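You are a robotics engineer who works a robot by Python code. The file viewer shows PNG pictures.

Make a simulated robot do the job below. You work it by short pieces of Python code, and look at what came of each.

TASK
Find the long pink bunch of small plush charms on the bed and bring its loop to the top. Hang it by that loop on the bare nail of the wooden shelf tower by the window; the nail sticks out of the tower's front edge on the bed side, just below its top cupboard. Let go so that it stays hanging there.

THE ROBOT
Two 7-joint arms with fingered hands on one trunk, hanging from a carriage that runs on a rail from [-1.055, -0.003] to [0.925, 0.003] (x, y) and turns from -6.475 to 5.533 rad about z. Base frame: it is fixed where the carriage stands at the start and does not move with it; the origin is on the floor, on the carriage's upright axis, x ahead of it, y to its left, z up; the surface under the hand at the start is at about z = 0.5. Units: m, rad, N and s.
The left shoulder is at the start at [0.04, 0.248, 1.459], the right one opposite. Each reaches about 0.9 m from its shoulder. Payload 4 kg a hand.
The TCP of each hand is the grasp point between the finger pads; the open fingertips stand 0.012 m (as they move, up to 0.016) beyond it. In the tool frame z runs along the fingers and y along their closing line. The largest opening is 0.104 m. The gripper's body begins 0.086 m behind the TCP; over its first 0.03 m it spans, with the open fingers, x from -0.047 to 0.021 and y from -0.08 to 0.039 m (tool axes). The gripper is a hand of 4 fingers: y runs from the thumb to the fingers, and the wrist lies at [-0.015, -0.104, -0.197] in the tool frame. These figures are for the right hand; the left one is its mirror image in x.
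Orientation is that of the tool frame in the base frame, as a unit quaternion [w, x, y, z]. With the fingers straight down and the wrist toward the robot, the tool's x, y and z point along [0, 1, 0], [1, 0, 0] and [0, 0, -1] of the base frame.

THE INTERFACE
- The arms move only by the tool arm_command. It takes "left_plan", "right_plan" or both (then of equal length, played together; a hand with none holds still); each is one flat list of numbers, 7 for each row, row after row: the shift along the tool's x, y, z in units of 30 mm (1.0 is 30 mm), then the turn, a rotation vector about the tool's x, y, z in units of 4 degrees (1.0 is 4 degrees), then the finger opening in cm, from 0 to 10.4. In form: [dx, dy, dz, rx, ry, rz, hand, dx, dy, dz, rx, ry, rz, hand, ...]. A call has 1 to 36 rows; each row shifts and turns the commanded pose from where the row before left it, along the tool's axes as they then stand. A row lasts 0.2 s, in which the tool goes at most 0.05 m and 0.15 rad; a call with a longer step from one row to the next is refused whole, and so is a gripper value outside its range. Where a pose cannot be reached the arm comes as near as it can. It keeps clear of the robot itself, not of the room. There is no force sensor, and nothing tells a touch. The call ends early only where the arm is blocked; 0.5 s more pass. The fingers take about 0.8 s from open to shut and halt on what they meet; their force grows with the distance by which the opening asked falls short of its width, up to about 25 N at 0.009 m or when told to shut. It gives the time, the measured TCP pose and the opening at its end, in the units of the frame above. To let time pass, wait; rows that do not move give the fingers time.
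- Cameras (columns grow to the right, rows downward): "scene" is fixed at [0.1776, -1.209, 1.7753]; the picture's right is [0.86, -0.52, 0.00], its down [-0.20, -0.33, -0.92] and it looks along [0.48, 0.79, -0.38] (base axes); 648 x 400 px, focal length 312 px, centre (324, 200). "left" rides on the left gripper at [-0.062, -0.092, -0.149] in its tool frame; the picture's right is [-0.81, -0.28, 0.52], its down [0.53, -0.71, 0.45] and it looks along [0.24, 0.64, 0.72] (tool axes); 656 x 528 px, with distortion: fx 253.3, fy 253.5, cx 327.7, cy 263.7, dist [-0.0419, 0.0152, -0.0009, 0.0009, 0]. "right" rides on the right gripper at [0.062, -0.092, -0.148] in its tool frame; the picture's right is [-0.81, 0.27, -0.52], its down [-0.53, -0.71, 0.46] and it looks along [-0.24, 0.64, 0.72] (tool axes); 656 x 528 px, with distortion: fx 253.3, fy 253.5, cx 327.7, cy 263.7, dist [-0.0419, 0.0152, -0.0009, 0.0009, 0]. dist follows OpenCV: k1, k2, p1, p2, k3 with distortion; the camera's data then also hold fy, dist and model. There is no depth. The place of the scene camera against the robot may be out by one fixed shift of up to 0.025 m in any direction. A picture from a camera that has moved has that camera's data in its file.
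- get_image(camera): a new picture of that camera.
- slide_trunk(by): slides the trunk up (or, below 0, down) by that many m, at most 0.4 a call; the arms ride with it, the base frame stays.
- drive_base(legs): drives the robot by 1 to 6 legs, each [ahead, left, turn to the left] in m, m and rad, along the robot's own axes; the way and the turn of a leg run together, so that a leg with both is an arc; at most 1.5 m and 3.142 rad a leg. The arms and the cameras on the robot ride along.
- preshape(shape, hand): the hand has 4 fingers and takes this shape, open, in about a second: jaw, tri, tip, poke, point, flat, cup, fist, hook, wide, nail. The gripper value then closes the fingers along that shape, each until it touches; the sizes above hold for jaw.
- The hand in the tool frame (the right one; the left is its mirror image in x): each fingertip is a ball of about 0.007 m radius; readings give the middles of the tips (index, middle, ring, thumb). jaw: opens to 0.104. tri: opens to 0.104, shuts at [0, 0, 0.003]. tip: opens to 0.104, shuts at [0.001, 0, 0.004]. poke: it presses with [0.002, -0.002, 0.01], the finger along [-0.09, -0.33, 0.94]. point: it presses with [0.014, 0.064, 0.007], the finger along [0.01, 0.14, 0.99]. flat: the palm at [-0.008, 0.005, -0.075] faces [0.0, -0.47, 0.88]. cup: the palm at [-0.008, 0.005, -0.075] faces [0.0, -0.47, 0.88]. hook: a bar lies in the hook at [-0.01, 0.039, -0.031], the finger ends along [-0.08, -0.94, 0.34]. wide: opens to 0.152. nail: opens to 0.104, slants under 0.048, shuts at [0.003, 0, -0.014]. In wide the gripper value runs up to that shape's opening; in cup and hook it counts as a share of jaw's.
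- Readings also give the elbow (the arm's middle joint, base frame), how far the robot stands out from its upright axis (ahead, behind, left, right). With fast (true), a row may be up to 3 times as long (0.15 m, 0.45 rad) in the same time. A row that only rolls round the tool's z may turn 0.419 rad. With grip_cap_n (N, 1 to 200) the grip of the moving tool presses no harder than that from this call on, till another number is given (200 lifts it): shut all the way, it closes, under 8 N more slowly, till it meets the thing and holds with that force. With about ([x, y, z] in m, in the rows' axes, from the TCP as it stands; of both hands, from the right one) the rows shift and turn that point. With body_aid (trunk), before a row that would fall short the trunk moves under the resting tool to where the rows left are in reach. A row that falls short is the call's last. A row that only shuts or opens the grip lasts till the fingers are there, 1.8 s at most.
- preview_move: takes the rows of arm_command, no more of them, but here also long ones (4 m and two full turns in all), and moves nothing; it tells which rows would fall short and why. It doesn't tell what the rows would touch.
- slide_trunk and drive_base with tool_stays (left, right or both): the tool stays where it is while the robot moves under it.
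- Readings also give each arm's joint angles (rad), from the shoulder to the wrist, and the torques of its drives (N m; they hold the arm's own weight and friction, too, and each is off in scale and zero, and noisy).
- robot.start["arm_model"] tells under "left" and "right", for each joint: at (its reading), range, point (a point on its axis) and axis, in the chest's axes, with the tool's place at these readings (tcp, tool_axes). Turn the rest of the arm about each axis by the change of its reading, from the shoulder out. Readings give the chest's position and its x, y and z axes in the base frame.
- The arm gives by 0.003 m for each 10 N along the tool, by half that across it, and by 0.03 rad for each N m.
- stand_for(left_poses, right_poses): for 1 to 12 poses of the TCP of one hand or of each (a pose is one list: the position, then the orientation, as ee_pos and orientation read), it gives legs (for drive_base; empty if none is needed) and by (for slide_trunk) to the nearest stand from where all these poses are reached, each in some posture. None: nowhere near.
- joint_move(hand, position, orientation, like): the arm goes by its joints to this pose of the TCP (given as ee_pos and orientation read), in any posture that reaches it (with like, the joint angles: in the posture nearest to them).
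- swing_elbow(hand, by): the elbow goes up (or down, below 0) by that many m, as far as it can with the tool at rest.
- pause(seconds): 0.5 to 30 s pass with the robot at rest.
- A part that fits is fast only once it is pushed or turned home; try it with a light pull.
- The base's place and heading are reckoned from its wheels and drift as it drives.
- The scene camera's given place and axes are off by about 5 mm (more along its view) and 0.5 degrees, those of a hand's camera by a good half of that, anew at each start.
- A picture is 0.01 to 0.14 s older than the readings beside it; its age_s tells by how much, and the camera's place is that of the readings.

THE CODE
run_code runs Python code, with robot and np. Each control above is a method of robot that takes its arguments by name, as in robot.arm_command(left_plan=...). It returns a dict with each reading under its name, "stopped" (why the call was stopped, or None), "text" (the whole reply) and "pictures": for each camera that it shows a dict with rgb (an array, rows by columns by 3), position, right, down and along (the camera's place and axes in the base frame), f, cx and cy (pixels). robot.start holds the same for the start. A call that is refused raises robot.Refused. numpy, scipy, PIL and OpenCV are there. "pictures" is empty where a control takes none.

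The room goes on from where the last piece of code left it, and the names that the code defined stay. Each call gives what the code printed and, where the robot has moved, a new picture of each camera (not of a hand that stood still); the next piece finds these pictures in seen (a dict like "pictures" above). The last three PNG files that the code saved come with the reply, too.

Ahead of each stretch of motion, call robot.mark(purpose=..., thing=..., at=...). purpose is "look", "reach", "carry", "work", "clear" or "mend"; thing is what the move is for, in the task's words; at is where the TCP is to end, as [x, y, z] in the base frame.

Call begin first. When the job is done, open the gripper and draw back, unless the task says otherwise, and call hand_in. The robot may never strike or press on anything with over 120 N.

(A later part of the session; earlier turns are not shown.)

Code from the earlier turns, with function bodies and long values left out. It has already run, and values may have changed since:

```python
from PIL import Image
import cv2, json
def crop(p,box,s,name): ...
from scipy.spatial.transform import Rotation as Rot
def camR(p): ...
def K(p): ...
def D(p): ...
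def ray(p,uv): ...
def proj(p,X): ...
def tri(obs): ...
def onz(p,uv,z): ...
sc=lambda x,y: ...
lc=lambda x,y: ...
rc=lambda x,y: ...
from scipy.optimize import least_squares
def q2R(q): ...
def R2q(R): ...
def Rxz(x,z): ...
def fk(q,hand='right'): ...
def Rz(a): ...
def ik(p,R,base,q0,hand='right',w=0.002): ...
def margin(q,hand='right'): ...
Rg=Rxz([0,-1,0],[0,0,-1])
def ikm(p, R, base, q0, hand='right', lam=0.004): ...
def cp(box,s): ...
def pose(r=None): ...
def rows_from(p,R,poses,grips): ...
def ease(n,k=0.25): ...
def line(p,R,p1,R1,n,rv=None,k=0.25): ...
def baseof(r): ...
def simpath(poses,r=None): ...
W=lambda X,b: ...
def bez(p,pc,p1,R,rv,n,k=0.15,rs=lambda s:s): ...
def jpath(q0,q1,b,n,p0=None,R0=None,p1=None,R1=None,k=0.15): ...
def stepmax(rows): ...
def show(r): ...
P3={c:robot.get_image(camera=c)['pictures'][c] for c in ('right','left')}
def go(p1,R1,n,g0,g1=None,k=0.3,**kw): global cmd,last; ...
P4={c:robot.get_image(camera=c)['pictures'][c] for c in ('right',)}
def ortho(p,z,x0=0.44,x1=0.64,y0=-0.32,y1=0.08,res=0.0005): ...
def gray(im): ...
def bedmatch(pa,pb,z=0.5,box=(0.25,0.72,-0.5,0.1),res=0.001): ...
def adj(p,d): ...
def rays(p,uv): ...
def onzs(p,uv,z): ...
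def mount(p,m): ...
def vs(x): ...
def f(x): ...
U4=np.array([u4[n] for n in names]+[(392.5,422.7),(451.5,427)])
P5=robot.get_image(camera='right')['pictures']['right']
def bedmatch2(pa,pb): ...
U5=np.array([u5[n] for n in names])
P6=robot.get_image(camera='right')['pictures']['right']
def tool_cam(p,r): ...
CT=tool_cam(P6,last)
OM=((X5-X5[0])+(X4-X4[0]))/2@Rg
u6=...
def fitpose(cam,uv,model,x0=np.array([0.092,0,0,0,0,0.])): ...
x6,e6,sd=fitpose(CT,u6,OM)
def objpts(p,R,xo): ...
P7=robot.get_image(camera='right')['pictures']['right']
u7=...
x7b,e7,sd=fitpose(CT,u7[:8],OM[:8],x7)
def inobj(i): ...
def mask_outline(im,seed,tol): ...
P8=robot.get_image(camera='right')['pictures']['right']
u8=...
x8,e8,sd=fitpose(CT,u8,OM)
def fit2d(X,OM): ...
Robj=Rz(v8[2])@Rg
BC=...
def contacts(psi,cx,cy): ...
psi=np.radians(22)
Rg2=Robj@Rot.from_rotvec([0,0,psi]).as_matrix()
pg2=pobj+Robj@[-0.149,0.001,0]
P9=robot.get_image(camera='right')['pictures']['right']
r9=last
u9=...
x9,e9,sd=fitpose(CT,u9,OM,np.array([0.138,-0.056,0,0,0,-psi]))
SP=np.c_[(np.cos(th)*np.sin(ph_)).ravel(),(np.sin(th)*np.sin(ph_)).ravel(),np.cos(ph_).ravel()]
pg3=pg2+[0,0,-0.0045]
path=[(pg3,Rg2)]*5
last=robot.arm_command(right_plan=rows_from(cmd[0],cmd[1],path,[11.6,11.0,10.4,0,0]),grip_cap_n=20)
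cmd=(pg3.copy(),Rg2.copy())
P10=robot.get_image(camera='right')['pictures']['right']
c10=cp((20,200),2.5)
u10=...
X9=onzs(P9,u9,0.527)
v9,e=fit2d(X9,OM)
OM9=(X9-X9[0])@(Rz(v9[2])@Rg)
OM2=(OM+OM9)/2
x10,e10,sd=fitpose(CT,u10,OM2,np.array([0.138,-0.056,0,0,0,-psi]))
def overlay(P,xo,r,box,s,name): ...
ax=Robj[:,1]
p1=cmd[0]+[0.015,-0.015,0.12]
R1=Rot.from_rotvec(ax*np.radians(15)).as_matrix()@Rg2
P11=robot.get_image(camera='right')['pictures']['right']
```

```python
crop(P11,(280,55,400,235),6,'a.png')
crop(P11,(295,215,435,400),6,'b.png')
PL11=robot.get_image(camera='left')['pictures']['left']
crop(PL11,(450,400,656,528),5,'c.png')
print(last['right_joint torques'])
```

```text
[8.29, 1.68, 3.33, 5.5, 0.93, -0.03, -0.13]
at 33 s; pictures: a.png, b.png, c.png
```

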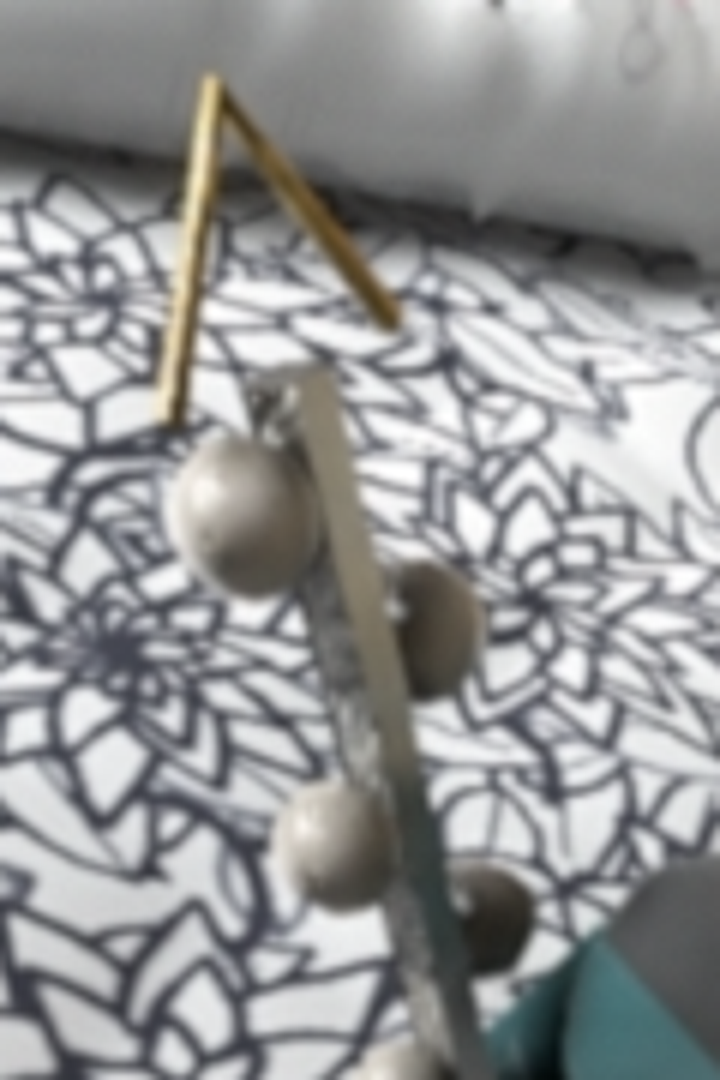

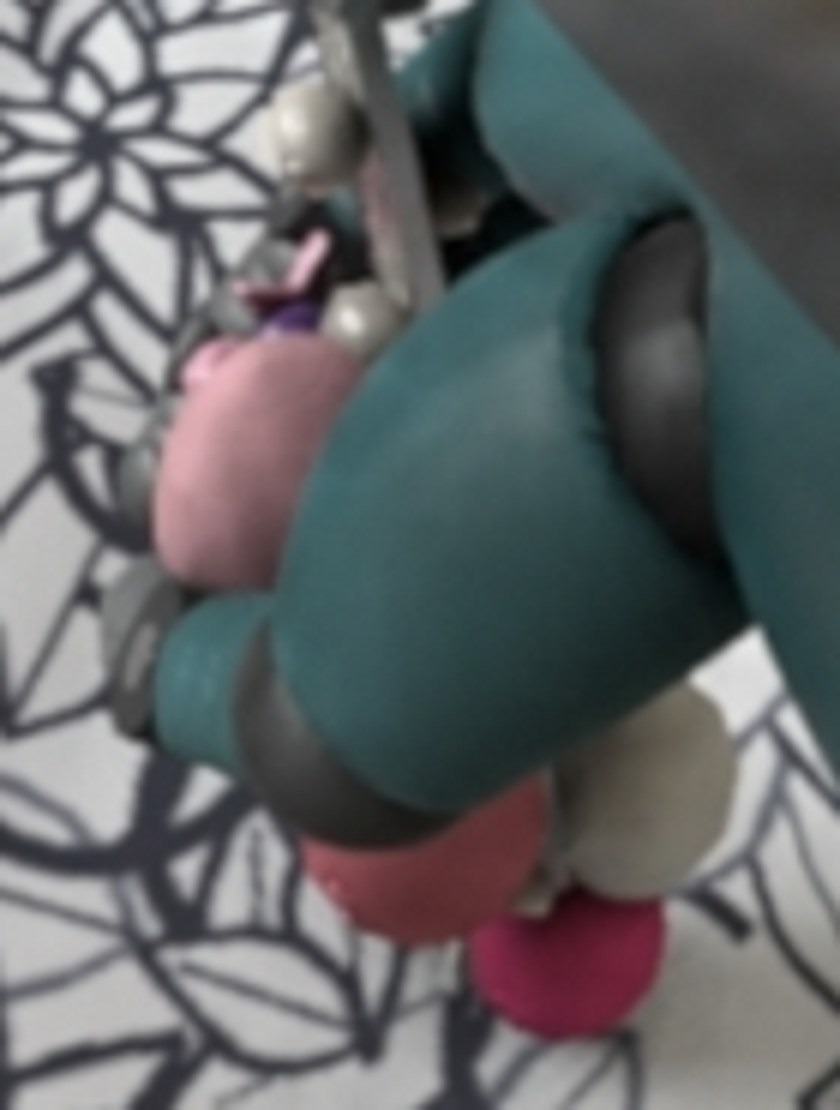

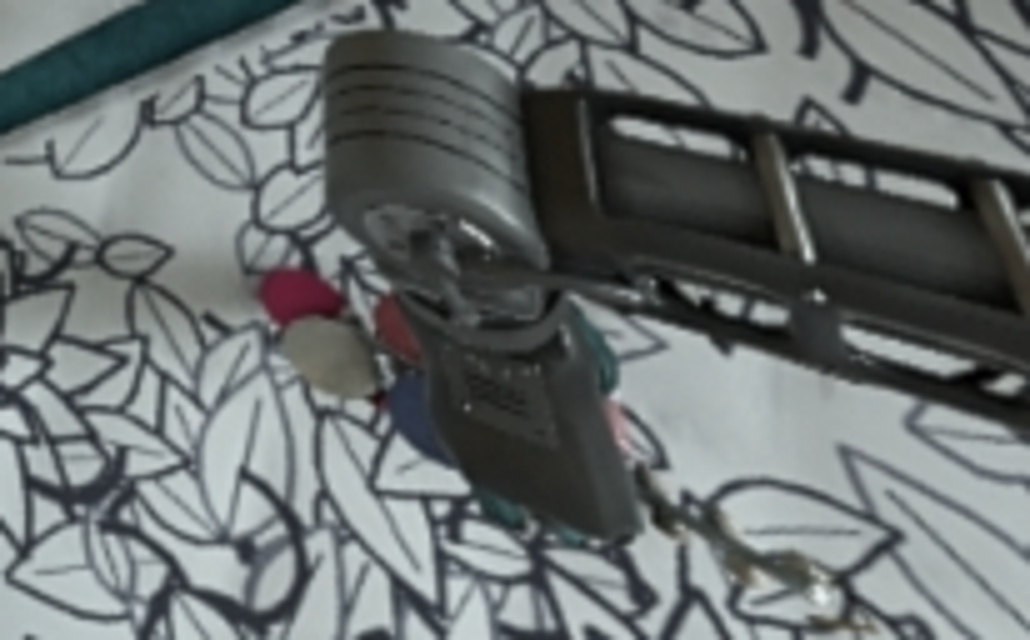

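```python
a11=cp((280,55),6);b11=cp((295,215),6)
u11=np.array([a11(*v) for v in [(213,77),(398,327),(168,424),(290,388),(243,515),(428,630),(335,845),(478,918)]]+[b11(315,133)])
x11,e11,sd=fitpose(CT,u11,OM2[:9],np.array([0.1,0.02,-0.09,0.2,0.7,0.1]));print(x11,np.degrees(x11[3:]),e11.tolist(),sd)
overlay(P11,x11,last,(280,200,440,400),5,'a.png')
p,R=pose();Ro=Rot.from_rotvec(x11[3:]).as_matrix()
print('axes in base',R@Ro)
for n,c_ in BC.items(): print(n,x11[:3]+Ro@c_,p+R@(x11[:3]+Ro@c_))
for t in last['right_fingertips']: print('tip in object',Ro.T@(t-x11[:3]))
print(tri([(P11,b11(567,955)),(PL11,(450+300/5-.5,400+297/5-.5))]))
Ro_=Rot.from_rotvec(x10[3:]).as_matrix()
for t in [[0.006, 0.0409, 0.0052], [-0.0108, 0.0452, 0.0038], [-0.0285, 0.0496, 0.0003], [0.0009, -0.0387, 0.0043]]: print('before',Ro_.T@(t-x10[:3]))
```

```text
[ 0.0822  0.0249 -0.1108 -0.5675  0.6828  0.2538] [-32.5174  39.123   14.5414] [[1.5, 2.0], [-0.2, -1.5], [-0.2, 0.8], [-0.8, -1.1], [0.2, -0.1], [-0.3, -2.2], [-0.7, 0.8], [1.0, -1.2], [-0.8, 2.2]] [0.0001 0.0005 0.0002 0.0099 0.005  0.0065]
pink [-0.009   0.0013 -0.0143]
blue [-0.0549  0.037  -0.0085]
red [-0.0655 -0.0016  0.035 ]
[[ 0.753  -0.3996  0.5228]
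 [ 0.0389  0.8201  0.5709]
 [-0.6569 -0.4096  0.6331]]
axes in base [[-0.4044 -0.4557 -0.793 ]
 [-0.4224  0.8621 -0.28  ]
 [ 0.8112  0.2218 -0.5411]]
pink [-0.009   0.0013 -0.0143] [ 0.5782 -0.1587  0.6563]
blue [-0.0549  0.037  -0.0085] [ 0.5726 -0.1041  0.6363]
red [-0.0655 -0.0016  0.035 ] [ 0.6085 -0.127   0.5954]
white [-0.1114  0.0341  0.0408] [ 0.6029 -0.0724  0.5755]
mag [-0.1309  0.0139  0.0751] [ 0.6287 -0.076   0.5396]
tip in object [-0.1323 -0.0248  0.0232]
tip in object [-0.1453 -0.0126  0.0215]
tip in object [-0.1539  0.0061  0.0191]
tip in object [-0.1347 -0.0394  0.0096]
(array([ 0.6204, -0.0776,  0.5467]), [array([-0.5, -3.2]), array([-0.7, -1.4])])
before [-0.1565  0.0357  0.0003]
before [-0.1738  0.0339 -0.0014]
before [-0.1918  0.0314 -0.0051]
before [-0.1353 -0.0393  0.0169]
at 33 s; pictures: a.png
```

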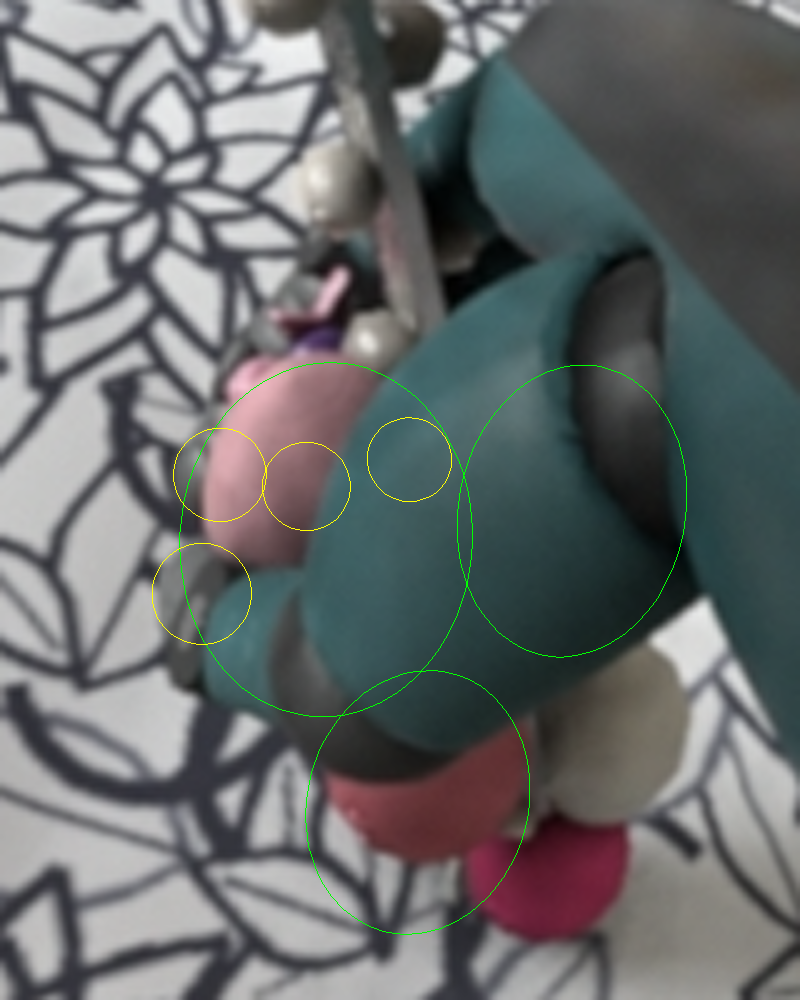

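```python
allv={'3':P3['right'],'4':P4['right'],'5':P5,'6':P6,'7':P7,'8':P8,'9':P9,'10':P10,'11':P11}
tiles=[]
for k in ('9','10'):
    im=allv[k]['rgb'][235:395,245:445].astype(np.float32)
    im=np.clip(255*(im/200)**0.7,0,255).astype(np.uint8)
    tiles.append(cv2.resize(im,None,fx=5,fy=5,interpolation=cv2.INTER_CUBIC))
Image.fromarray(tiles[0]).save('a.png');Image.fromarray(tiles[1]).save('b.png')
crop(P8,(315,305,540,490),4.5,'c.png')
```

```text
at 33 s; pictures: a.png, b.png, c.png
```

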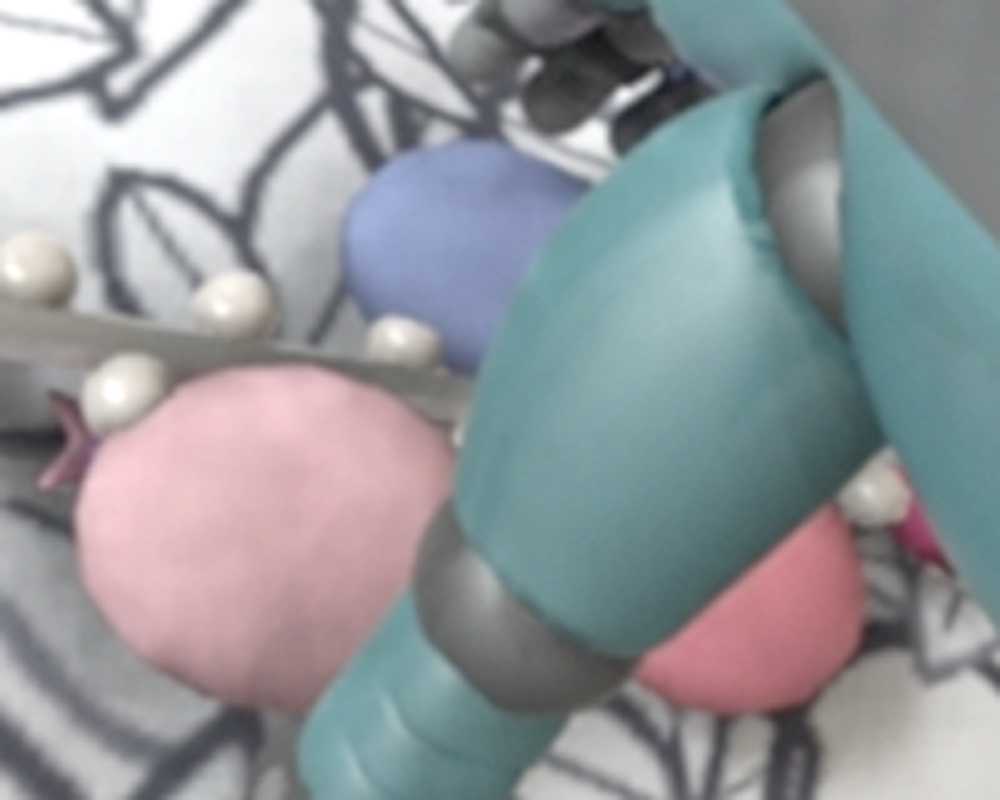

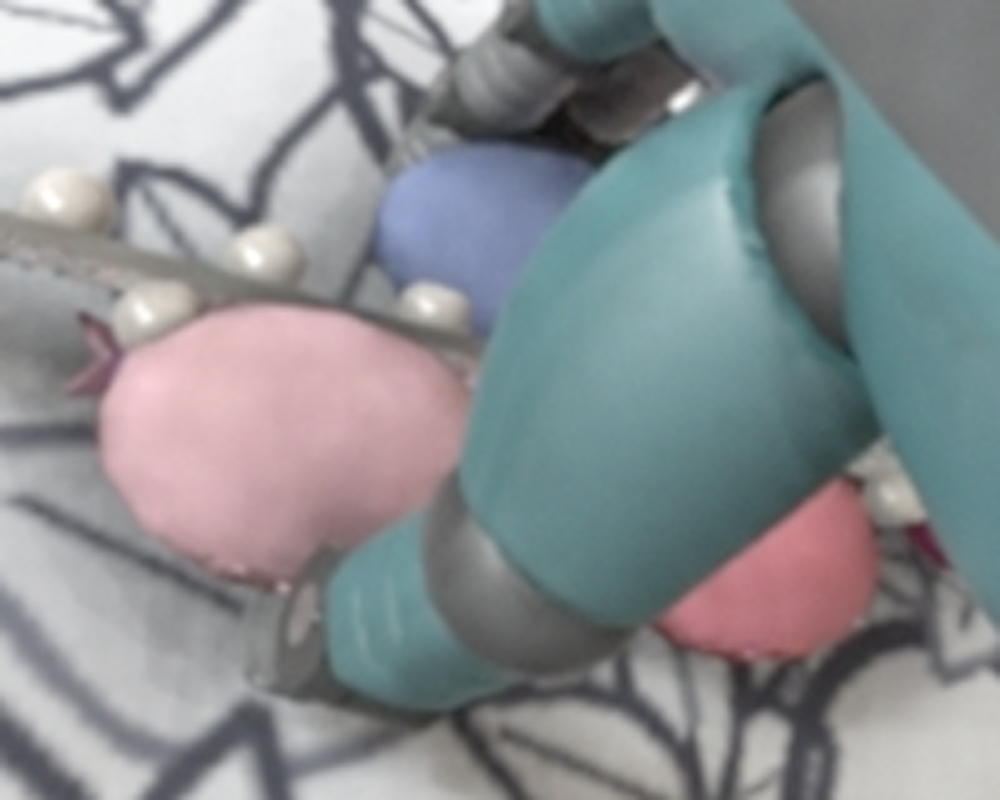

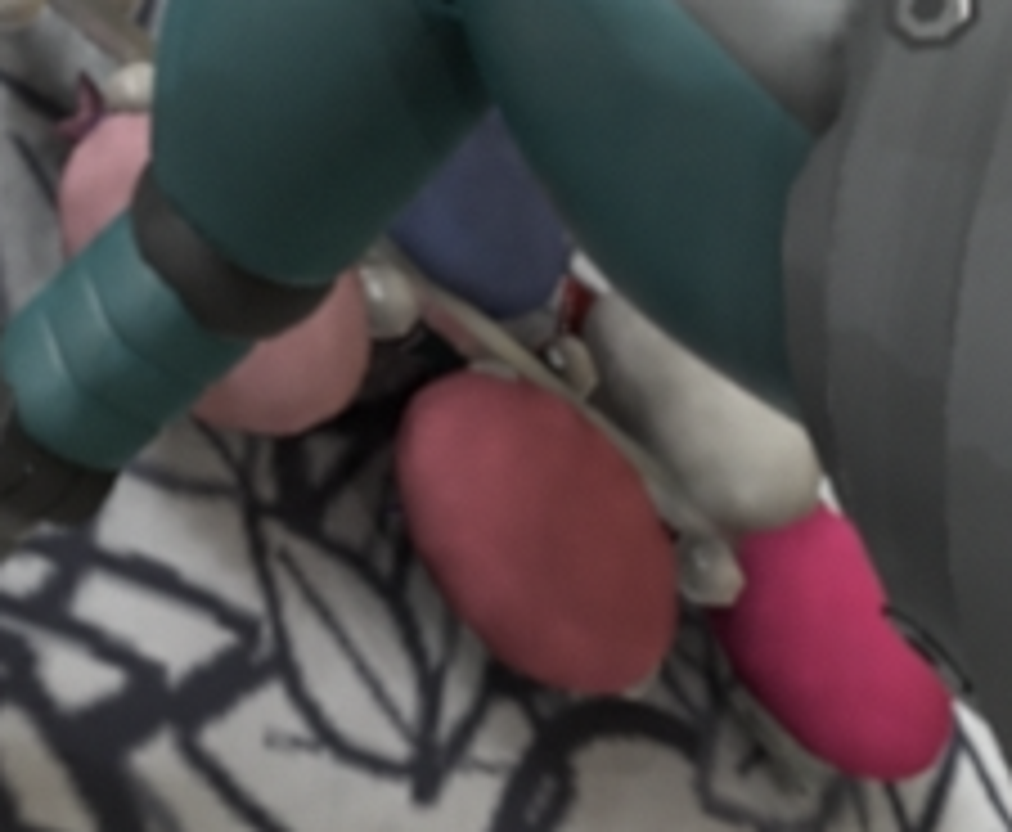

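```python
def S_(org,s,L): return np.array([cp(org,s)(*v) for v in L])
sil={
'9':{'pink':S_((245,235),5,[(77,520),(85,575),(125,640),(180,685),(250,710),(300,712),(100,450),(170,392),(230,367),(300,365),(370,385),(430,420),(455,450)]),
 'blue':S_((245,235),5,[(343,245),(352,205),(385,165),(430,143),(480,140),(540,155),(585,180),(355,295),(385,322)]),
 'red':S_((245,235),5,[(640,680),(690,705),(745,713),(800,700),(845,660),(865,610),(860,555),(835,510)])},
'10':{'pink':S_((245,235),5,[(100,435),(108,385),(130,350),(200,313),(260,303),(330,310),(400,340),(465,380),(112,485),(150,535),(205,570),(270,587)]),
 'blue':S_((245,235),5,[(378,235),(385,195),(415,162),(460,144),(510,142),(560,152),(595,168),(392,275)]),
 'red':S_((245,235),5,[(665,630),(705,652),(760,660),(815,650),(860,615),(878,570),(870,515),(848,480)])},
'8':{'pink':S_((315,305),4.5,[(60,200),(68,160),(100,120),(140,112),(70,245),(200,420),(260,436),(320,422),(360,385),(370,335),(360,280)]),
 'red':S_((315,305),4.5,[(397,450),(410,400),(450,372),(520,380),(590,415),(645,480),(675,560),(676,620),(655,675),(600,697),(540,683),(475,635),(425,560),(402,500)]),
 'blue':S_((315,305),4.5,[(400,230),(450,290),(500,317),(545,305),(570,260)]),
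 'mag':S_((315,305),4.5,[(720,620),(750,680),(810,745),(880,782),(935,762),(952,715)])},
'7':{'pink':S_((320,310),6,[(125,240),(170,330),(240,410),(320,460),(390,465),(435,430),(455,350),(440,280),(400,215)]),
 'red':S_((320,310),6,[(425,470),(450,415),(510,402),(590,435),(655,500),(690,590),(680,670),(630,710),(560,695),(490,640),(440,560)]),
 'blue':S_((320,310),6,[(500,105),(545,170),(570,250),(562,320),(530,347),(480,320),(430,250)]),
 'white':S_((320,310),6,[(560,325),(610,310),(680,345),(735,420),(757,500),(740,550),(700,555)]),
 'mag':S_((320,310),6,[(755,540),(810,580),(845,660),(840,730),(790,765),(730,745),(690,690)])},
'4':{'pink':S_((160,230),4,[(540,610),(550,565),(570,540),(555,670),(610,730),(690,763),(755,745),(790,690),(785,620),(750,560)]),
 'red':S_((160,230),4,[(825,740),(845,685),(900,657),(970,675),(1025,740),(1035,850),(975,887),(900,865),(845,805)]),
 'blue':S_((160,230),4,[(920,480),(948,540),(935,590),(890,613),(830,590)])},
'5':{'pink':S_((180,210),4,[(585,680),(615,755),(680,820),(760,850),(835,830),(875,760),(868,690),(835,630)])},
'6':{'pink':S_((180,210),4,[(612,550),(640,630),(700,690),(780,725),(850,715),(886,660),(875,590),(835,520)])},
'11':{'pink':S_((295,215),6,[(155,520),(165,450),(200,380),(260,335),(320,335),(360,365),(175,575)]),
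 'red':S_((295,215),6,[(305,850),(345,910),(420,945),(500,915),(545,840),(545,775)]),
 'white':S_((295,215),6,[(690,680),(738,770),(715,850),(660,900),(600,890),(560,840)]),
 'mag':S_((295,215),6,[(472,950),(500,1010),(570,1040),(640,1010),(665,940)])}}
obs={'4':U4[:10],'5':U5,'6':u6,'7':u7[:8],'8':u8,'9':u9,'10':u10,'11':u11}
keys=list(obs);bn=list(BC)
init={'4':np.array([0.09,-0.01,0.05,0,0,0.]),'5':np.array([0.092,-0.01,0,0,0,0.]),'6':x6,'7':x7b,'8':x8,'9':x9,'10':x10,'11':x11}
def silres(cam,xo,cen,ax,Re,uv):
    Ro=Rot.from_rotvec(xo[3:]).as_matrix();d=rays(cam,uv)@Ro@Re/ax;o=((cam['position']-xo[:3])@Ro-cen)@Re/ax
    d/=np.linalg.norm(d,axis=1)[:,None];m=o-(d@o)[:,None]*d;rho=np.linalg.norm(m,axis=1)
    return (rho-1)/np.linalg.norm(m/rho[:,None]/ax,axis=1)/np.linalg.norm((cam['position']-xo[:3])@Ro-cen)*270
def unpack(z):
    XO={k:z[6*i:6*i+6] for i,k in enumerate(keys)};o=6*len(keys)
    return XO,z[o:o+30].reshape(10,3),z[o+30:o+45].reshape(5,3),z[o+45:o+48],z[o+48:o+63].reshape(5,3)
def camrel(P): 
    Rt=camR(P)@camR(CT).T;return P['position']-Rt@CT['position'],Rt
def fba(z):
    XO,Mo,Ce,ax,Er=unpack(z);res=[]
    for k in keys:
        n=len(obs[k]);w=np.ones((n,1));w[3]=0.3
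        res.append(((proj(CT,XO[k][:3]+Rot.from_rotvec(XO[k][3:]).apply(Mo[:n]))-obs[k])*w/0.4).ravel())
        for b_,uv in sil[k].items():
            j=bn.index(b_);res.append(silres(CT,XO[k],Ce[j],ax,Rot.from_rotvec(Er[j]).as_matrix(),uv)/0.7)
    (t8,R8),(t9,R9)=camrel(P8),camrel(P9)
    for pt in ([0,0,0],[-0.15,0,0],[-0.1,0.1,0]):
        res.append((t8+R8@(XO['8'][:3]+Rot.from_rotvec(XO['8'][3:]).apply(pt))-t9-R9@(XO['9'][:3]+Rot.from_rotvec(XO['9'][3:]).apply(pt)))/0.001)
    res.append(Mo[0]/1e-5);res.append([(Mo[4:,1].mean())/1e-5,Mo[4::2,2].mean()/1e-5,Mo[5::2,2].mean()/1e-5]);res.append(Er.ravel()/0.1)
    return np.concatenate(res)
z0=np.r_[np.concatenate([init[k] for k in keys]),OM2.ravel(),np.array([BC[n] for n in bn]).ravel(),[0.0305,0.022,0.014],np.zeros(15)]
sb=least_squares(fba,z0,loss='soft_l1',x_scale='jac',max_nfev=60)
XO,Mo,Ce,axs,Er=unpack(sb.x);print(np.sqrt(np.mean(fba(sb.x)**2)))
print(Mo*1000);print(Ce*1000,axs*1000,np.degrees(Er))
TIPS={'6':[[0.0045,0.0083,0.0017],[-0.0095,0.0091,0.0022],[-0.0279,0.0096,0.0001],[0.0015,-0.0039,-0.0004]],'7':[[0.006,0.0027,0.001],[-0.01,0.0045,0.0028],[-0.0277,0.0073,0.0009],[-0.001,0.0002,-0.0015]],'9':r9['right_fingertips'],'10':[[0.006,0.0409,0.0052],[-0.0108,0.0452,0.0038],[-0.0285,0.0496,0.0003],[0.0009,-0.0387,0.0043]],'11':last['right_fingertips']}
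for k in keys:
    t,Rt=camrel(allv[k]);Ro=Rot.from_rotvec(XO[k][3:]).as_matrix()
    print(k,XO[k][:3],np.degrees(XO[k][3:]),'apex',t+Rt@XO[k][:3],'pink',t+Rt@(XO[k][:3]+Ro@Ce[0]),'blue',t+Rt@(XO[k][:3]+Ro@Ce[1]),'mag',t+Rt@(XO[k][:3]+Ro@Ce[4]))
    if k in TIPS: print('    tips',(np.array(TIPS[k])-XO[k][:3])@Ro*1000)
```

```text
1.561088282043654
[[  -0.        0.       -0.    ]
 [ -19.1241   10.4328   -1.7967]
 [ -20.1299  -11.8674    0.608 ]
 [ -20.6642   -1.3595   -1.9697]
 [ -28.2583   -7.6791   -0.3643]
 [ -42.8156    6.7074   -2.0594]
 [ -57.983    -7.8868   -0.338 ]
 [ -72.1632    6.6335   -0.8517]
 [ -86.6918   -7.1518    0.7029]
 [-100.8107    9.3767    2.9107]]
[[-137.0756  -22.4072    0.2079]
 [-170.6335   20.3636   -4.2175]
 [-206.3323  -19.556     2.5483]
 [-248.4098   24.9216    2.5624]
 [-269.5027    2.9721    2.7256]] [27.3607 21.3206 12.0627] [[  0.6447  -7.5688   4.8608]
 [  9.3782   1.5416  -2.2696]
 [  4.0113  -1.0987  -8.7256]
 [  9.9664  -0.1248 -15.6985]
 [  1.5441   1.0716  -1.8816]]
4 [ 0.0926 -0.0032  0.0625] [ 3.0656 -7.0215  3.7391] apex [ 0.5367 -0.2812  0.5109] pink [ 0.5671 -0.1468  0.5283] blue [ 0.5262 -0.1113  0.5345] mag [ 0.5498 -0.0136  0.5404]
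5 [ 0.0935 -0.004   0.0128] [-1.4483 -7.3122  3.6367] apex [ 0.5462 -0.3061  0.5133] pink [ 0.5769 -0.1716  0.5294] blue [ 0.5363 -0.1364  0.5391] mag [ 0.5595 -0.0386  0.5439]
6 [0.0933 0.0187 0.0076] [ 7.5537 -4.0059  6.2888] apex [ 0.5342 -0.3048  0.5187] pink [ 0.5702 -0.1712  0.5316] blue [ 0.5309 -0.1335  0.5329] mag [ 0.559  -0.0369  0.5356]
    tips [[ -89.5761   -0.891     1.1179]
 [-103.3359    1.5531    2.3767]
 [-121.6894    3.8711    1.3789]
 [ -93.9873  -12.8381    0.8741]]
7 [ 0.0852  0.0251 -0.0232] [16.8147 13.9354  5.2044] apex [ 0.5384 -0.2927  0.6709] pink [ 0.5771 -0.1725  0.6131] blue [ 0.5393 -0.1421  0.5881] mag [ 0.5703 -0.0586  0.5411]
    tips [[ -84.7163   -9.9212    8.7785]
 [-100.3641   -6.8179    5.951 ]
 [-116.7033   -3.7692   -1.0116]
 [ -91.2331  -12.674     5.3942]]
8 [0.0896 0.0315 0.0089] [ 2.4631 -5.1127 14.0549] apex [ 0.5243 -0.304   0.5172] pink [ 0.5795 -0.1772  0.53  ] blue [ 0.546  -0.1345  0.5359] mag [ 0.5874 -0.0428  0.5385]
9 [ 0.144  -0.0557  0.0102] [  0.9318  -5.6496 -20.2548] apex [ 0.527  -0.3048  0.517 ] pink [ 0.5783 -0.1765  0.5304] blue [ 0.5436 -0.1349  0.5365] mag [ 0.5823 -0.042   0.5394]
    tips [[-171.5921   66.7665    1.7536]
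 [-187.6397   60.7291    5.1719]
 [-203.9509   56.4159    2.0253]
 [-131.0846  -60.4792    1.0764]]
10 [ 0.1485 -0.0391  0.0033] [ 12.8532  -5.1341 -16.393 ] apex [ 0.5102 -0.3007  0.5184] pink [ 0.5689 -0.1754  0.5312] blue [ 0.5373 -0.1312  0.5274] mag [ 0.5824 -0.0412  0.5303]
    tips [[-159.2136   36.8582    2.3234]
 [-176.5899   36.0245    2.0793]
 [-194.9724   34.555    -0.1175]
 [-141.1005  -39.1253   18.4913]]
11 [ 0.0851  0.0368 -0.107 ] [-32.6922  36.6666  16.3581] apex [ 0.5025 -0.1913  0.7636] pink [ 0.5734 -0.1532  0.6504] blue [ 0.5732 -0.1006  0.6358] mag [ 0.6196 -0.0759  0.55  ]
    tips [[-132.2394  -30.207    18.1678]
 [-145.0351  -17.7376   17.2992]
 [-153.4799    1.0791   15.6064]
 [-135.4718  -44.494     4.4458]]
at 33 s; pictures: none, as the robot has not moved
```

```python
for k in keys:
    n=len(obs[k]);e=(proj(CT,XO[k][:3]+Rot.from_rotvec(XO[k][3:]).apply(Mo[:n]))-obs[k])
    print(k,np.round(e,1).tolist())
    for b_,uv in sil[k].items():
        j=bn.index(b_);print('    ',b_,np.round(silres(CT,XO[k],Ce[j],axs,Rot.from_rotvec(Er[j]).as_matrix(),uv),1))
def fba2(z):
    XO,Mo,Ce,ax,Er=unpack(np.r_[z,z0[len(z):]]);res=[]
    for k in keys:
        n=len(obs[k]);w=np.ones((n,1));w[3]=0.3
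        res.append(((proj(CT,XO[k][:3]+Rot.from_rotvec(XO[k][3:]).apply(Mo[:n]))-obs[k])*w/0.4).ravel())
    (t8,R8),(t9,R9)=camrel(P8),camrel(P9)
    for pt in ([0,0,0],[-0.1,0,0],[-0.05,0.03,0]):
        res.append((t8+R8@(XO['8'][:3]+Rot.from_rotvec(XO['8'][3:]).apply(pt))-t9-R9@(XO['9'][:3]+Rot.from_rotvec(XO['9'][3:]).apply(pt)))/0.001)
    res.append(Mo[0]/1e-5);res.append([(Mo[4:,1].mean())/1e-5,Mo[4::2,2].mean()/1e-5,Mo[5::2,2].mean()/1e-5])
    return np.concatenate(res)
s2=least_squares(fba2,z0[:78],x_scale='jac',max_nfev=100);print(np.sqrt(np.mean(s2.fun**2)))
XO2,Mo2=unpack(np.r_[s2.x,z0[78:]])[:2];print(Mo2*1000)
for k in keys:
    t,Rt=camrel(allv[k]);Ro=Rot.from_rotvec(XO2[k][3:]).as_matrix()
    print(k,XO2[k][:3],np.degrees(XO2[k][3:]),'apex',t+Rt@XO2[k][:3],'x-133',t+Rt@(XO2[k][:3]+Ro@[-.133,0,0]))
    if k in TIPS: print('    tips',((np.array(TIPS[k])-XO2[k][:3])@Ro*1000).round(0).tolist())
```

```text
4 [[-0.3, -1.1], [-0.0, 0.5], [0.5, -0.5], [-0.5, -0.2], [-0.1, -0.5], [-0.4, 0.5], [0.2, -0.0], [-0.3, 1.3], [0.3, 0.1], [0.1, 0.3]]
     pink [0.2 0.1 0.  0.4 0.1 0.9 0.7 0.4 1.  2.2]
     red [ 0.2 -0.4 -0.2 -0.  -1.2  0.2  0.4  0.2 -0.1]
     blue [-0.5 -0.8 -1.4 -0.2 -1.1]
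5 [[0.0, -0.5], [-0.2, 0.2], [0.9, -0.6], [-1.2, 0.9], [-0.1, 0.1], [-0.1, 0.6], [-0.5, -0.2], [0.3, 1.2], [0.0, 0.4], [0.4, -0.3]]
     pink [-1.2 -0.4  0.5  1.1  0.4 -0.5 -0.3  0.1]
6 [[-0.2, -0.2], [0.6, 0.2], [0.0, 0.2], [-0.4, -0.6], [-0.1, 0.2], [0.5, -0.2], [-0.2, 0.1], [0.1, -0.2], [0.1, -0.1], [-1.4, -0.1]]
     pink [-0.1  0.2  0.   0.1 -0.2 -0.5 -0.2  1.9]
7 [[0.1, 1.0], [0.7, -0.0], [-0.1, 0.5], [0.2, -0.9], [0.3, 0.1], [-0.3, -1.2], [-0.2, -0.6], [-0.5, -1.3]]
     pink [ 1.  -0.2 -0.7 -0.9 -1.7 -2.2 -0.5  0.6  0.3]
     red [ 1.2 -0.2 -2.  -0.5  1.1  0.7 -1.1 -1.9 -0.8  0.7  1.5]
     blue [-0.7 -0.   0.3  2.3  4.   1.3 -3.1]
     white [-0.  -0.4  0.5  0.2 -0.1 -0.1 -0.6]
     mag [-3.3  0.2  0.9  0.1 -0.4  0.7 -0.3]
8 [[-0.8, -0.6], [-0.0, 0.1], [-0.4, -0.3], [-0.4, -0.3], [-0.4, -0.0], [0.5, 0.1], [0.2, 0.3], [0.5, 0.4], [0.1, 0.2], [0.4, 0.2]]
     pink [-0.8 -0.2  0.9 -0.1 -2.1  1.2  1.2  0.4  0.7  0.1 -0.2]
     red [-0.3  0.4  0.2 -0.7  0.5  0.3 -0.4 -0.6  0.6  1.   1.1  0.7 -0.4 -0.5]
     blue [-3.3 -0.3  1.1 -0.4 -1.2]
     mag [-0.7 -0.1  0.1  0.3 -0.5 -0.5]
9 [[0.2, -0.1], [-0.5, -0.3], [-0.0, -0.2], [0.4, -0.1], [0.1, -0.5], [-0.1, 0.6], [-0.0, 0.2], [-0.0, 1.1], [-0.3, 0.0], [0.2, 0.1]]
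     pink [-0.3 -0.1  0.1  0.7  0.7  0.1 -0.2 -0.2  1.3  1.5  1.1  1.   0. ]
     blue [ 1.   0.1 -0.   0.8  0.9  0.5 -0.1  1.9  0.2]
     red [-0.2  0.5  0.9  1.1  0.5 -0.  -0.8 -1.9]
10 [[-0.1, 0.4], [1.5, 0.0], [-0.7, 0.1], [1.6, 0.4], [-0.2, 0.4], [1.1, -0.3], [0.1, -0.2], [0.0, -0.2], [-0.1, -0.3], [-2.1, 0.0]]
     pink [ 0.6  0.7  0.8 -0.4 -0.6 -1.  -2.1 -1.   0.7  0.2 -0.9 -2.8]
     blue [-2.  -5.6 -6.  -3.  -0.6  1.5  2.4  0.4]
     red [-0.7 -0.2 -0.6 -0.8 -0.8 -0.1  0.6  0.4]
11 [[-0.0, 0.3], [-0.3, -1.5], [-0.3, 0.8], [0.1, -0.0], [0.3, 0.1], [0.0, -1.1], [0.1, 0.4], [1.0, -1.2], [0.0, -0.1]]
     pink [-0.1  0.6  1.3  1.2 -0.8 -4.2 -3.1]
     red [-0.6 -3.7 -2.2  0.5  1.4  0.6]
     white [-2.  -0.5 -0.1  0.1 -0.9  0.1]
     mag [ 1.5 -0.7 -0.   1.8 -0.1]
0.8577636326547511
[[  0.       0.      -0.    ]
 [-17.9108   9.7181  -1.0863]
 [-17.7466 -11.09    -0.1209]
 [-18.6277  -0.9495  -1.6612]
 [-25.4861  -7.0713  -0.6628]
 [-39.8547   6.5629  -1.349 ]
 [-53.7578  -7.1687  -0.322 ]
 [-68.3888   6.8943   0.1998]
 [-82.434   -6.623    0.9848]
 [-97.2285   7.4057   1.1492]]
4 [ 0.0903 -0.0094  0.0484] [-9.4871  0.4367 -0.0164] apex [ 0.5429 -0.2789  0.525 ] x-133 [ 0.5425 -0.1459  0.5235]
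5 [ 0.0912 -0.0109  0.0004] [-8.0662 -0.3582 -0.3613] apex [ 0.5531 -0.3037  0.5257] x-133 [ 0.5518 -0.1707  0.5262]
6 [ 0.0911  0.011  -0.0032] [4.0888 0.0429 2.8545] apex [ 0.5419 -0.3025  0.5295] x-133 [ 0.5481 -0.1696  0.5293]
    tips [[-87.0, 2.0, 5.0], [-101.0, 4.0, 5.0], [-119.0, 5.0, 3.0], [-90.0, -10.0, 4.0]]
7 [ 0.0831  0.0133 -0.036 ] [15.2931 16.0964  3.1511] apex [ 0.5502 -0.2874  0.6828] x-133 [ 0.5625 -0.1736  0.6151]
    tips [[-85.0, 1.0, 15.0], [-100.0, 3.0, 12.0], [-117.0, 6.0, 5.0], [-91.0, -2.0, 12.0]]
8 [0.0877 0.0248 0.0002] [-4.0241 -0.3335 10.0854] apex [ 0.531  -0.3021  0.5258] x-133 [ 0.5548 -0.1713  0.5252]
9 [ 0.1393 -0.0579  0.0011] [ -5.3229   1.47   -22.9681] apex [ 0.5314 -0.3021  0.5261] x-133 [ 0.5542 -0.171   0.5252]
    tips [[-171.0, 63.0, 2.0], [-187.0, 56.0, 3.0], [-202.0, 51.0, -3.0], [-124.0, -62.0, -11.0]]
10 [ 0.1433 -0.0424 -0.006 ] [  8.606   -0.0976 -19.2185] apex [ 0.5158 -0.2981  0.5277] x-133 [ 0.5473 -0.1689  0.5246]
    tips [[-157.0, 34.0, 2.0], [-175.0, 33.0, 1.0], [-193.0, 30.0, -3.0], [-136.0, -42.0, 13.0]]
11 [ 0.0827  0.0248 -0.1109] [-35.3627  38.9382  14.7119] apex [ 0.5141 -0.1946  0.768 ] x-133 [ 0.5664 -0.1374  0.66  ]
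    tips [[-133.0, -27.0, 21.0], [-146.0, -15.0, 20.0], [-155.0, 3.0, 18.0], [-135.0, -41.0, 7.0]]
at 33 s; pictures: none, as the robot has not moved
```

```python
# model from the free (ungripped) views only
kf=['4','5','8','9']
def fba3(z):
    XO={k:z[6*i:6*i+6] for i,k in enumerate(kf)};Mo=z[24:54].reshape(10,3);Ce=z[54:69].reshape(5,3);ax=z[69:72];res=[]
    for k in kf:
        w=np.ones((10,1));w[3]=0.3
        res.append(((proj(CT,XO[k][:3]+Rot.from_rotvec(XO[k][3:]).apply(Mo))-obs[k])*w/0.4).ravel())
        for b_,uv in sil[k].items(): res.append(silres(CT,XO[k],Ce[bn.index(b_)],ax,np.eye(3),uv)/0.7)
        t,Rt=camrel(allv[k]);Ro=Rt@Rot.from_rotvec(XO[k][3:]).as_matrix();res.append(Ro[2,:2]/0.01)
    (t8,R8),(t9,R9)=camrel(P8),camrel(P9)
    for pt in ([0,0,0],[-0.15,0,0],[-0.1,0.05,0]):
        res.append((t8+R8@(XO['8'][:3]+Rot.from_rotvec(XO['8'][3:]).apply(pt))-t9-R9@(XO['9'][:3]+Rot.from_rotvec(XO['9'][3:]).apply(pt)))/0.001)
    res.append(Mo[0]/1e-5);res.append([Mo[4:,1].mean()/1e-5]);res.append((Ce-np.array([BC[n] for n in bn])).ravel()/0.02)
    return np.concatenate(res)
z3=np.r_[np.concatenate([init[k] for k in kf]),OM2.ravel(),np.array([BC[n] for n in bn]).ravel(),[0.0305,0.022,0.014]]
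s3=least_squares(fba3,z3,loss='soft_l1',x_scale='jac',max_nfev=100);print(np.sqrt(np.mean(s3.fun**2)))
Mo=s3.x[24:54].reshape(10,3);Ce=s3.x[54:69].reshape(5,3);axs=s3.x[69:72];print(Mo*1000,Ce*1000,axs*1000)
for i,k in enumerate(kf):
    t,Rt=camrel(allv[k]);print(k,t+Rt@s3.x[6*i:6*i+3],np.degrees(s3.x[6*i+3:6*i+6]))
def silA(cam,t,A,cen,ax,uv):
    Ai=np.linalg.inv(A);d=rays(cam,uv)@Ai.T/ax;o=(Ai@(cam['position']-t)-cen)/ax
    d/=np.linalg.norm(d,axis=1)[:,None];m=o-(d@o)[:,None]*d;rho=np.linalg.norm(m,axis=1)
    return (rho-1)/np.linalg.norm(m/rho[:,None]/ax,axis=1)/np.linalg.norm(cam['position']-t-A@cen)*270
def Amat(v):
    n=np.array([v[7],1,v[8]]);n=n/np.linalg.norm(n)
    return (np.eye(3)+(v[6]-1)*np.outer(n,n))@Rot.from_rotvec(v[3:6]).as_matrix()
SQ={}
for k in ('6','7','10','11'):
    for free in (0,1):
        def ff(v):
            A=Amat(v);n=len(obs[k]);w=np.ones((n,1));w[3]=0.3
            res=[((proj(CT,v[:3]+Mo[:n]@A.T)-obs[k])*w/0.4).ravel()]
            for b_,uv in sil[k].items():
                if b_ not in('white','mag'):res.append(silA(CT,v[:3],A,Ce[bn.index(b_)],axs,uv)/0.7)
            res.append([(v[6]-1)/(1 if free else 1e-4),v[7]/0.3,v[8]/0.3]);return np.concatenate(res)
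        s=least_squares(ff,np.r_[init[k],0.95 if free else 1,0,0],loss='soft_l1',x_scale='jac');v=s.x;SQ[k]=v
        print(k,free,round(np.sqrt(np.mean(s.fun**2)),2),v[:3],np.degrees(v[3:6]),v[6:])
    print('   tips',((np.array(TIPS[k])-v[:3])@np.linalg.inv(Amat(v)).T*1000).round(0).tolist())
```

```text
0.8415604992626298
[[  0.      -0.       0.    ]
 [-17.4465  10.8115   0.4307]
 [-16.7919 -10.5144   2.8827]
 [-18.3349  -1.2651  -1.9552]
 [-24.9101  -7.3045   0.3425]
 [-39.2698   7.5026   0.7953]
 [-53.088   -7.9363   0.9097]
 [-68.1775   7.8757   3.2322]
 [-81.727   -7.8502   2.3677]
 [-97.3326   7.7128   4.3256]] [[-133.7699  -25.4234    0.2815]
 [-173.9386   19.5283    0.3807]
 [-207.2269  -27.3513   -0.3467]
 [-245.       22.8       0.    ]
 [-281.6982   -7.1942   -0.8455]] [30.2514 21.9541 11.8789]
4 [ 0.5436 -0.2784  0.526 ] [ 0.2229 -0.1366 -1.0449]
5 [ 0.5541 -0.3031  0.5277] [-0.7166 -0.396  -1.2693]
8 [ 0.5317 -0.3017  0.5267] [-0.2163 -0.4414  8.9798]
9 [ 0.5322 -0.3016  0.5273] [  0.4367  -0.0077 -24.0379]
6 0 1.5 [ 0.0904  0.01   -0.0049] [5.4443 1.4697 0.4605] [1.     0.0001 0.    ]
6 1 0.8 [ 0.0905  0.0099 -0.005 ] [-0.4088  0.106   2.0147] [0.9141 0.0361 0.0509]
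   tips [[-86.0, 1.0, 7.0], [-100.0, 2.0, 7.0], [-118.0, 3.0, 5.0], [-90.0, -12.0, 4.0]]
7 0 3.78 [ 0.0816  0.0153 -0.0347] [11.3846 17.6023  0.2447] [ 1.      0.0002 -0.    ]
7 1 2.3 [ 0.0817  0.0078 -0.0426] [ 6.8778 18.6376  2.548 ] [ 0.8244  0.1355 -0.0864]
   tips [[-87.0, -2.0, 18.0], [-102.0, 1.0, 14.0], [-118.0, 4.0, 6.0], [-93.0, -5.0, 14.0]]
10 0 2.79 [ 0.1427 -0.0426 -0.007 ] [ 10.9914   0.1529 -20.9069] [1.     0.0002 0.    ]
10 1 0.66 [ 0.1428 -0.0426 -0.007 ] [  1.8418   0.4098 -19.5489] [0.8582 0.3703 0.1599]
   tips [[-157.0, 39.0, 10.0], [-174.0, 37.0, 8.0], [-192.0, 34.0, 5.0], [-135.0, -51.0, 10.0]]
11 0 4.03 [ 0.0821  0.0215 -0.1116] [-35.1729  39.6122  10.6832] [ 1.      0.     -0.0001]
11 1 1.71 [ 0.0821  0.0216 -0.1114] [-43.2308  37.7301  15.2632] [ 0.7581 -0.2047 -0.1776]
   tips [[-131.0, -37.0, 17.0], [-145.0, -22.0, 19.0], [-155.0, 1.0, 23.0], [-132.0, -54.0, -2.0]]
at 33 s; pictures: none, as the robot has not moved
```

```python
for k in ('6','7','10','11'):
    for mode in ('objaxes','free'):
        def AA(v):
            Ro=Rot.from_rotvec(v[3:6]).as_matrix()
            if mode=='objaxes': return Ro@np.diag([1+v[7],v[6],1+v[8]])
            n=np.array([v[7],1,v[8]]);n/=np.linalg.norm(n);return Ro@(np.eye(3)+(v[6]-1)*np.outer(n,n))
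        def ff(v):
            A=AA(v);n=len(obs[k]);w=np.ones((n,1));w[3]=0.3
            res=[((proj(CT,v[:3]+Mo[:n]@A.T)-obs[k])*w/0.4).ravel()]
            for b_,uv in sil[k].items():
                if b_ not in('white','mag'):res.append(silA(CT,v[:3],A,Ce[bn.index(b_)],axs,uv)/0.7)
            res.append([v[7]/(0.001 if mode=='objaxes' else 3),v[8]/(0.3 if mode=='objaxes' else 3)]);return np.concatenate(res)
        s=least_squares(ff,np.r_[SQ[k][:6],0.9,0,0],loss='soft_l1',x_scale='jac');v=s.x
        print(k,mode,round(np.sqrt(np.mean(s.fun**2)),2),v[:3],np.degrees(v[3:6]),v[6:])
        print('    ',np.round(s.fun[:2*len(obs[k])]*0.4,1))
        print('     tips',((np.array(TIPS[k])-v[:3])@Rot.from_rotvec(v[3:6]).as_matrix()*1000).round(0).tolist())
PS=robot.get_image(camera='scene')['pictures']['scene']
crop(PS,(240,270,330,380),9,'a.png')
```

```text
6 objaxes 0.84 [ 0.0906  0.0102 -0.0047] [-2.1322 -0.1248  1.8743] [0.903  0.     0.0303]
     [ 0.3 -0.1  0.3 -0.1 -0.3  0.6 -0.1 -0.3 -0.   0.2  0.1 -0.4 -0.5  0.1 -0.  -0.4 -0.   0.1 -0.1  0.2]
     tips [[-86.0, 1.0, 7.0], [-100.0, 2.0, 7.0], [-118.0, 3.0, 5.0], [-89.0, -11.0, 4.0]]
6 free 0.79 [ 0.0905  0.01   -0.0049] [0.5501 0.0455 1.974 ] [0.9107 0.0699 0.2358]
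     [ 0.2 -0.1  0.4 -0.  -0.6  0.7 -0.  -0.3 -0.1  0.2  0.2 -0.4 -0.5  0.1  0.  -0.3  0.   0.1 -0.2  0.2]
     tips [[-86.0, 1.0, 7.0], [-100.0, 3.0, 7.0], [-118.0, 4.0, 5.0], [-89.0, -11.0, 5.0]]
7 objaxes 2.49 [ 0.0818  0.0102 -0.0404] [ 7.1836 18.3783  0.9671] [0.8026 0.     0.1293]
     [ 1.4 -0.1  0.4 -0.5 -2.1  0.7  0.6 -0.5  0.8  0.1 -0.9 -0.7 -0.2  0.2 -2.   0.3]
     tips [[-85.0, -2.0, 16.0], [-101.0, -0.0, 12.0], [-117.0, 2.0, 5.0], [-91.0, -5.0, 12.0]]
7 free 2.33 [ 0.0817  0.0076 -0.0428] [ 6.7984 18.6974  2.6172] [ 0.8243  0.2341 -0.1672]
     [ 0.6 -0.1  1.1  0.1 -3.  -0.   0.4 -0.4  0.1 -0.  -0.1 -0.3 -0.2  0.1 -0.7  0.3]
     tips [[-86.0, 2.0, 17.0], [-101.0, 5.0, 14.0], [-117.0, 8.0, 6.0], [-92.0, -0.0, 13.0]]
10 objaxes 0.65 [ 0.1428 -0.0426 -0.0071] [  0.4764   0.7444 -19.6469] [0.859  0.     0.0666]
     [-0.1 -0.  -0.  -0.2  0.5  0.1  0.2 -0.1 -0.2  0.2  0.2 -0.2 -0.3 -0.1  0.2  0.1 -0.2  0.  -0.4  0.6]
     tips [[-157.0, 33.0, 10.0], [-174.0, 31.0, 8.0], [-192.0, 29.0, 4.0], [-135.0, -44.0, 10.0]]
10 free 0.64 [ 0.1428 -0.0426 -0.007 ] [  2.269    0.3328 -19.5444] [0.8558 0.0112 0.163 ]
     [-0.1 -0.   0.  -0.1  0.2  0.1  0.3 -0.1 -0.3  0.2  0.2 -0.1 -0.4 -0.2  0.3  0.1 -0.2  0.  -0.3  0.6]
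     tips [[-157.0, 33.0, 9.0], [-174.0, 32.0, 7.0], [-192.0, 30.0, 4.0], [-135.0, -43.0, 11.0]]
11 objaxes 1.78 [ 0.0817  0.0178 -0.1132] [-47.285   38.6708  16.2822] [0.8219 0.     0.2209]
     [-0.   0.5 -0.2 -0.5 -1.1 -2.7  0.2  0.5  0.3  0.1  0.1  0.2  0.1  0.6  1.  -0.5 -0.2 -0. ]
     tips [[-133.0, -33.0, 18.0], [-146.0, -21.0, 19.0], [-156.0, -3.0, 20.0], [-134.0, -44.0, 1.0]]
11 free 1.73 [ 0.082   0.0214 -0.1115] [-44.27    37.6297  15.6442] [ 0.7738 -0.0539  0.502 ]
     [ 0.   2.2 -0.3 -0.2 -1.1 -1.7  0.2  0.4  0.2 -0.1  0.1 -0.1 -0.  -0.   1.4  0.1 -0.1  0.1]
     tips [[-131.0, -33.0, 19.0], [-145.0, -22.0, 19.0], [-154.0, -3.0, 21.0], [-133.0, -45.0, 3.0]]
at 33 s; pictures: a.png
```

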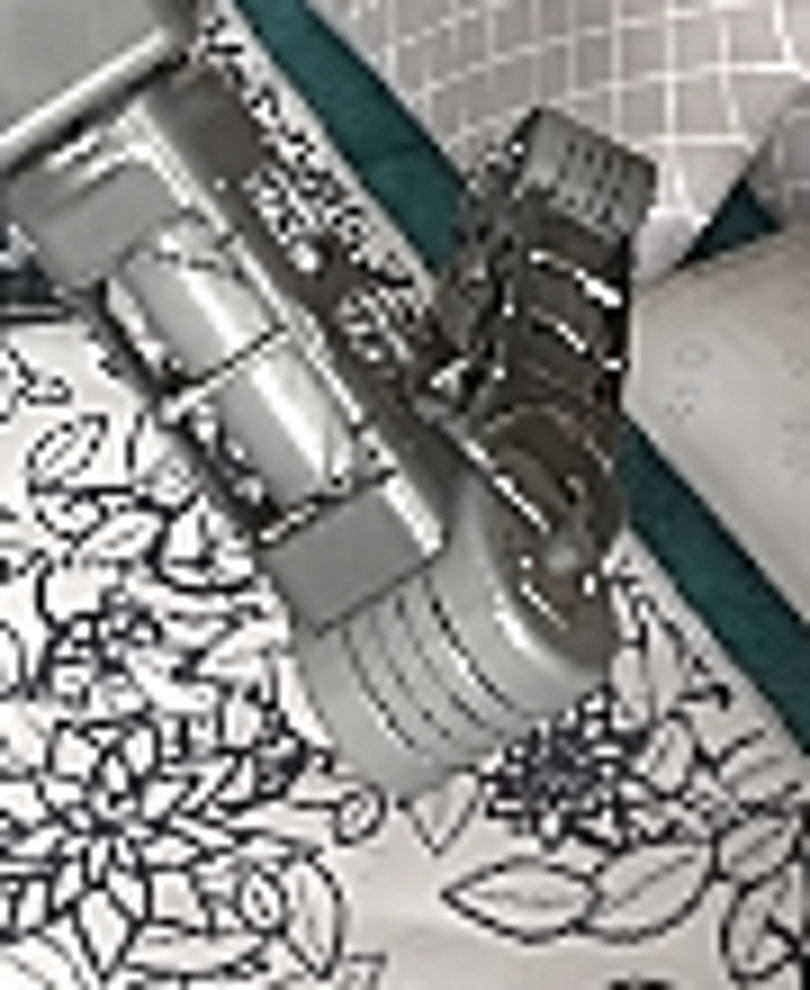

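```python
pd=np.array([0.577,-0.213,0.533]);Rd=Rxz([-0.31,-0.95,0],[0,0,-1])
robot.mark(purpose="mend",thing="pink bunch of plush charms",at=[float(v) for v in pd])
rv=Rot.from_matrix(cmd[1].T@Rd).as_rotvec()
path=bez(cmd[0],[0.573,-0.212,0.60],pd,cmd[1],rv,9,k=0.35)+[(pd,Rd)]*5
last=robot.arm_command(right_plan=rows_from(cmd[0],cmd[1],path,[0]*9+[4,7,10,13,14.5]));cmd=(pd.copy(),Rd.copy());show(last)
P12=robot.get_image(camera='right')['pictures']['right']
crop(P12,(40,160,440,440),2.5,'a.png')
```

```text
stopped None p [0.5773, -0.2121, 0.5329] q [0.0, -0.586, 0.81, -0.001] w 0.1438
j [0.274, 0.742, -1.121, 1.58, -1.909, 1.407, 0.979] el [0.4704, -0.4436, 0.9175] chest [0.3477, 0.0004, 1.1593] [0.3452, 0.002, 0.003]
tips [[0.0078, 0.0793, -0.0107], [-0.0102, 0.0802, -0.0102], [-0.0268, 0.081, -0.0129], [0.0006, -0.0803, -0.0117]]
at 38 s; pictures: scene, right, a.png
```

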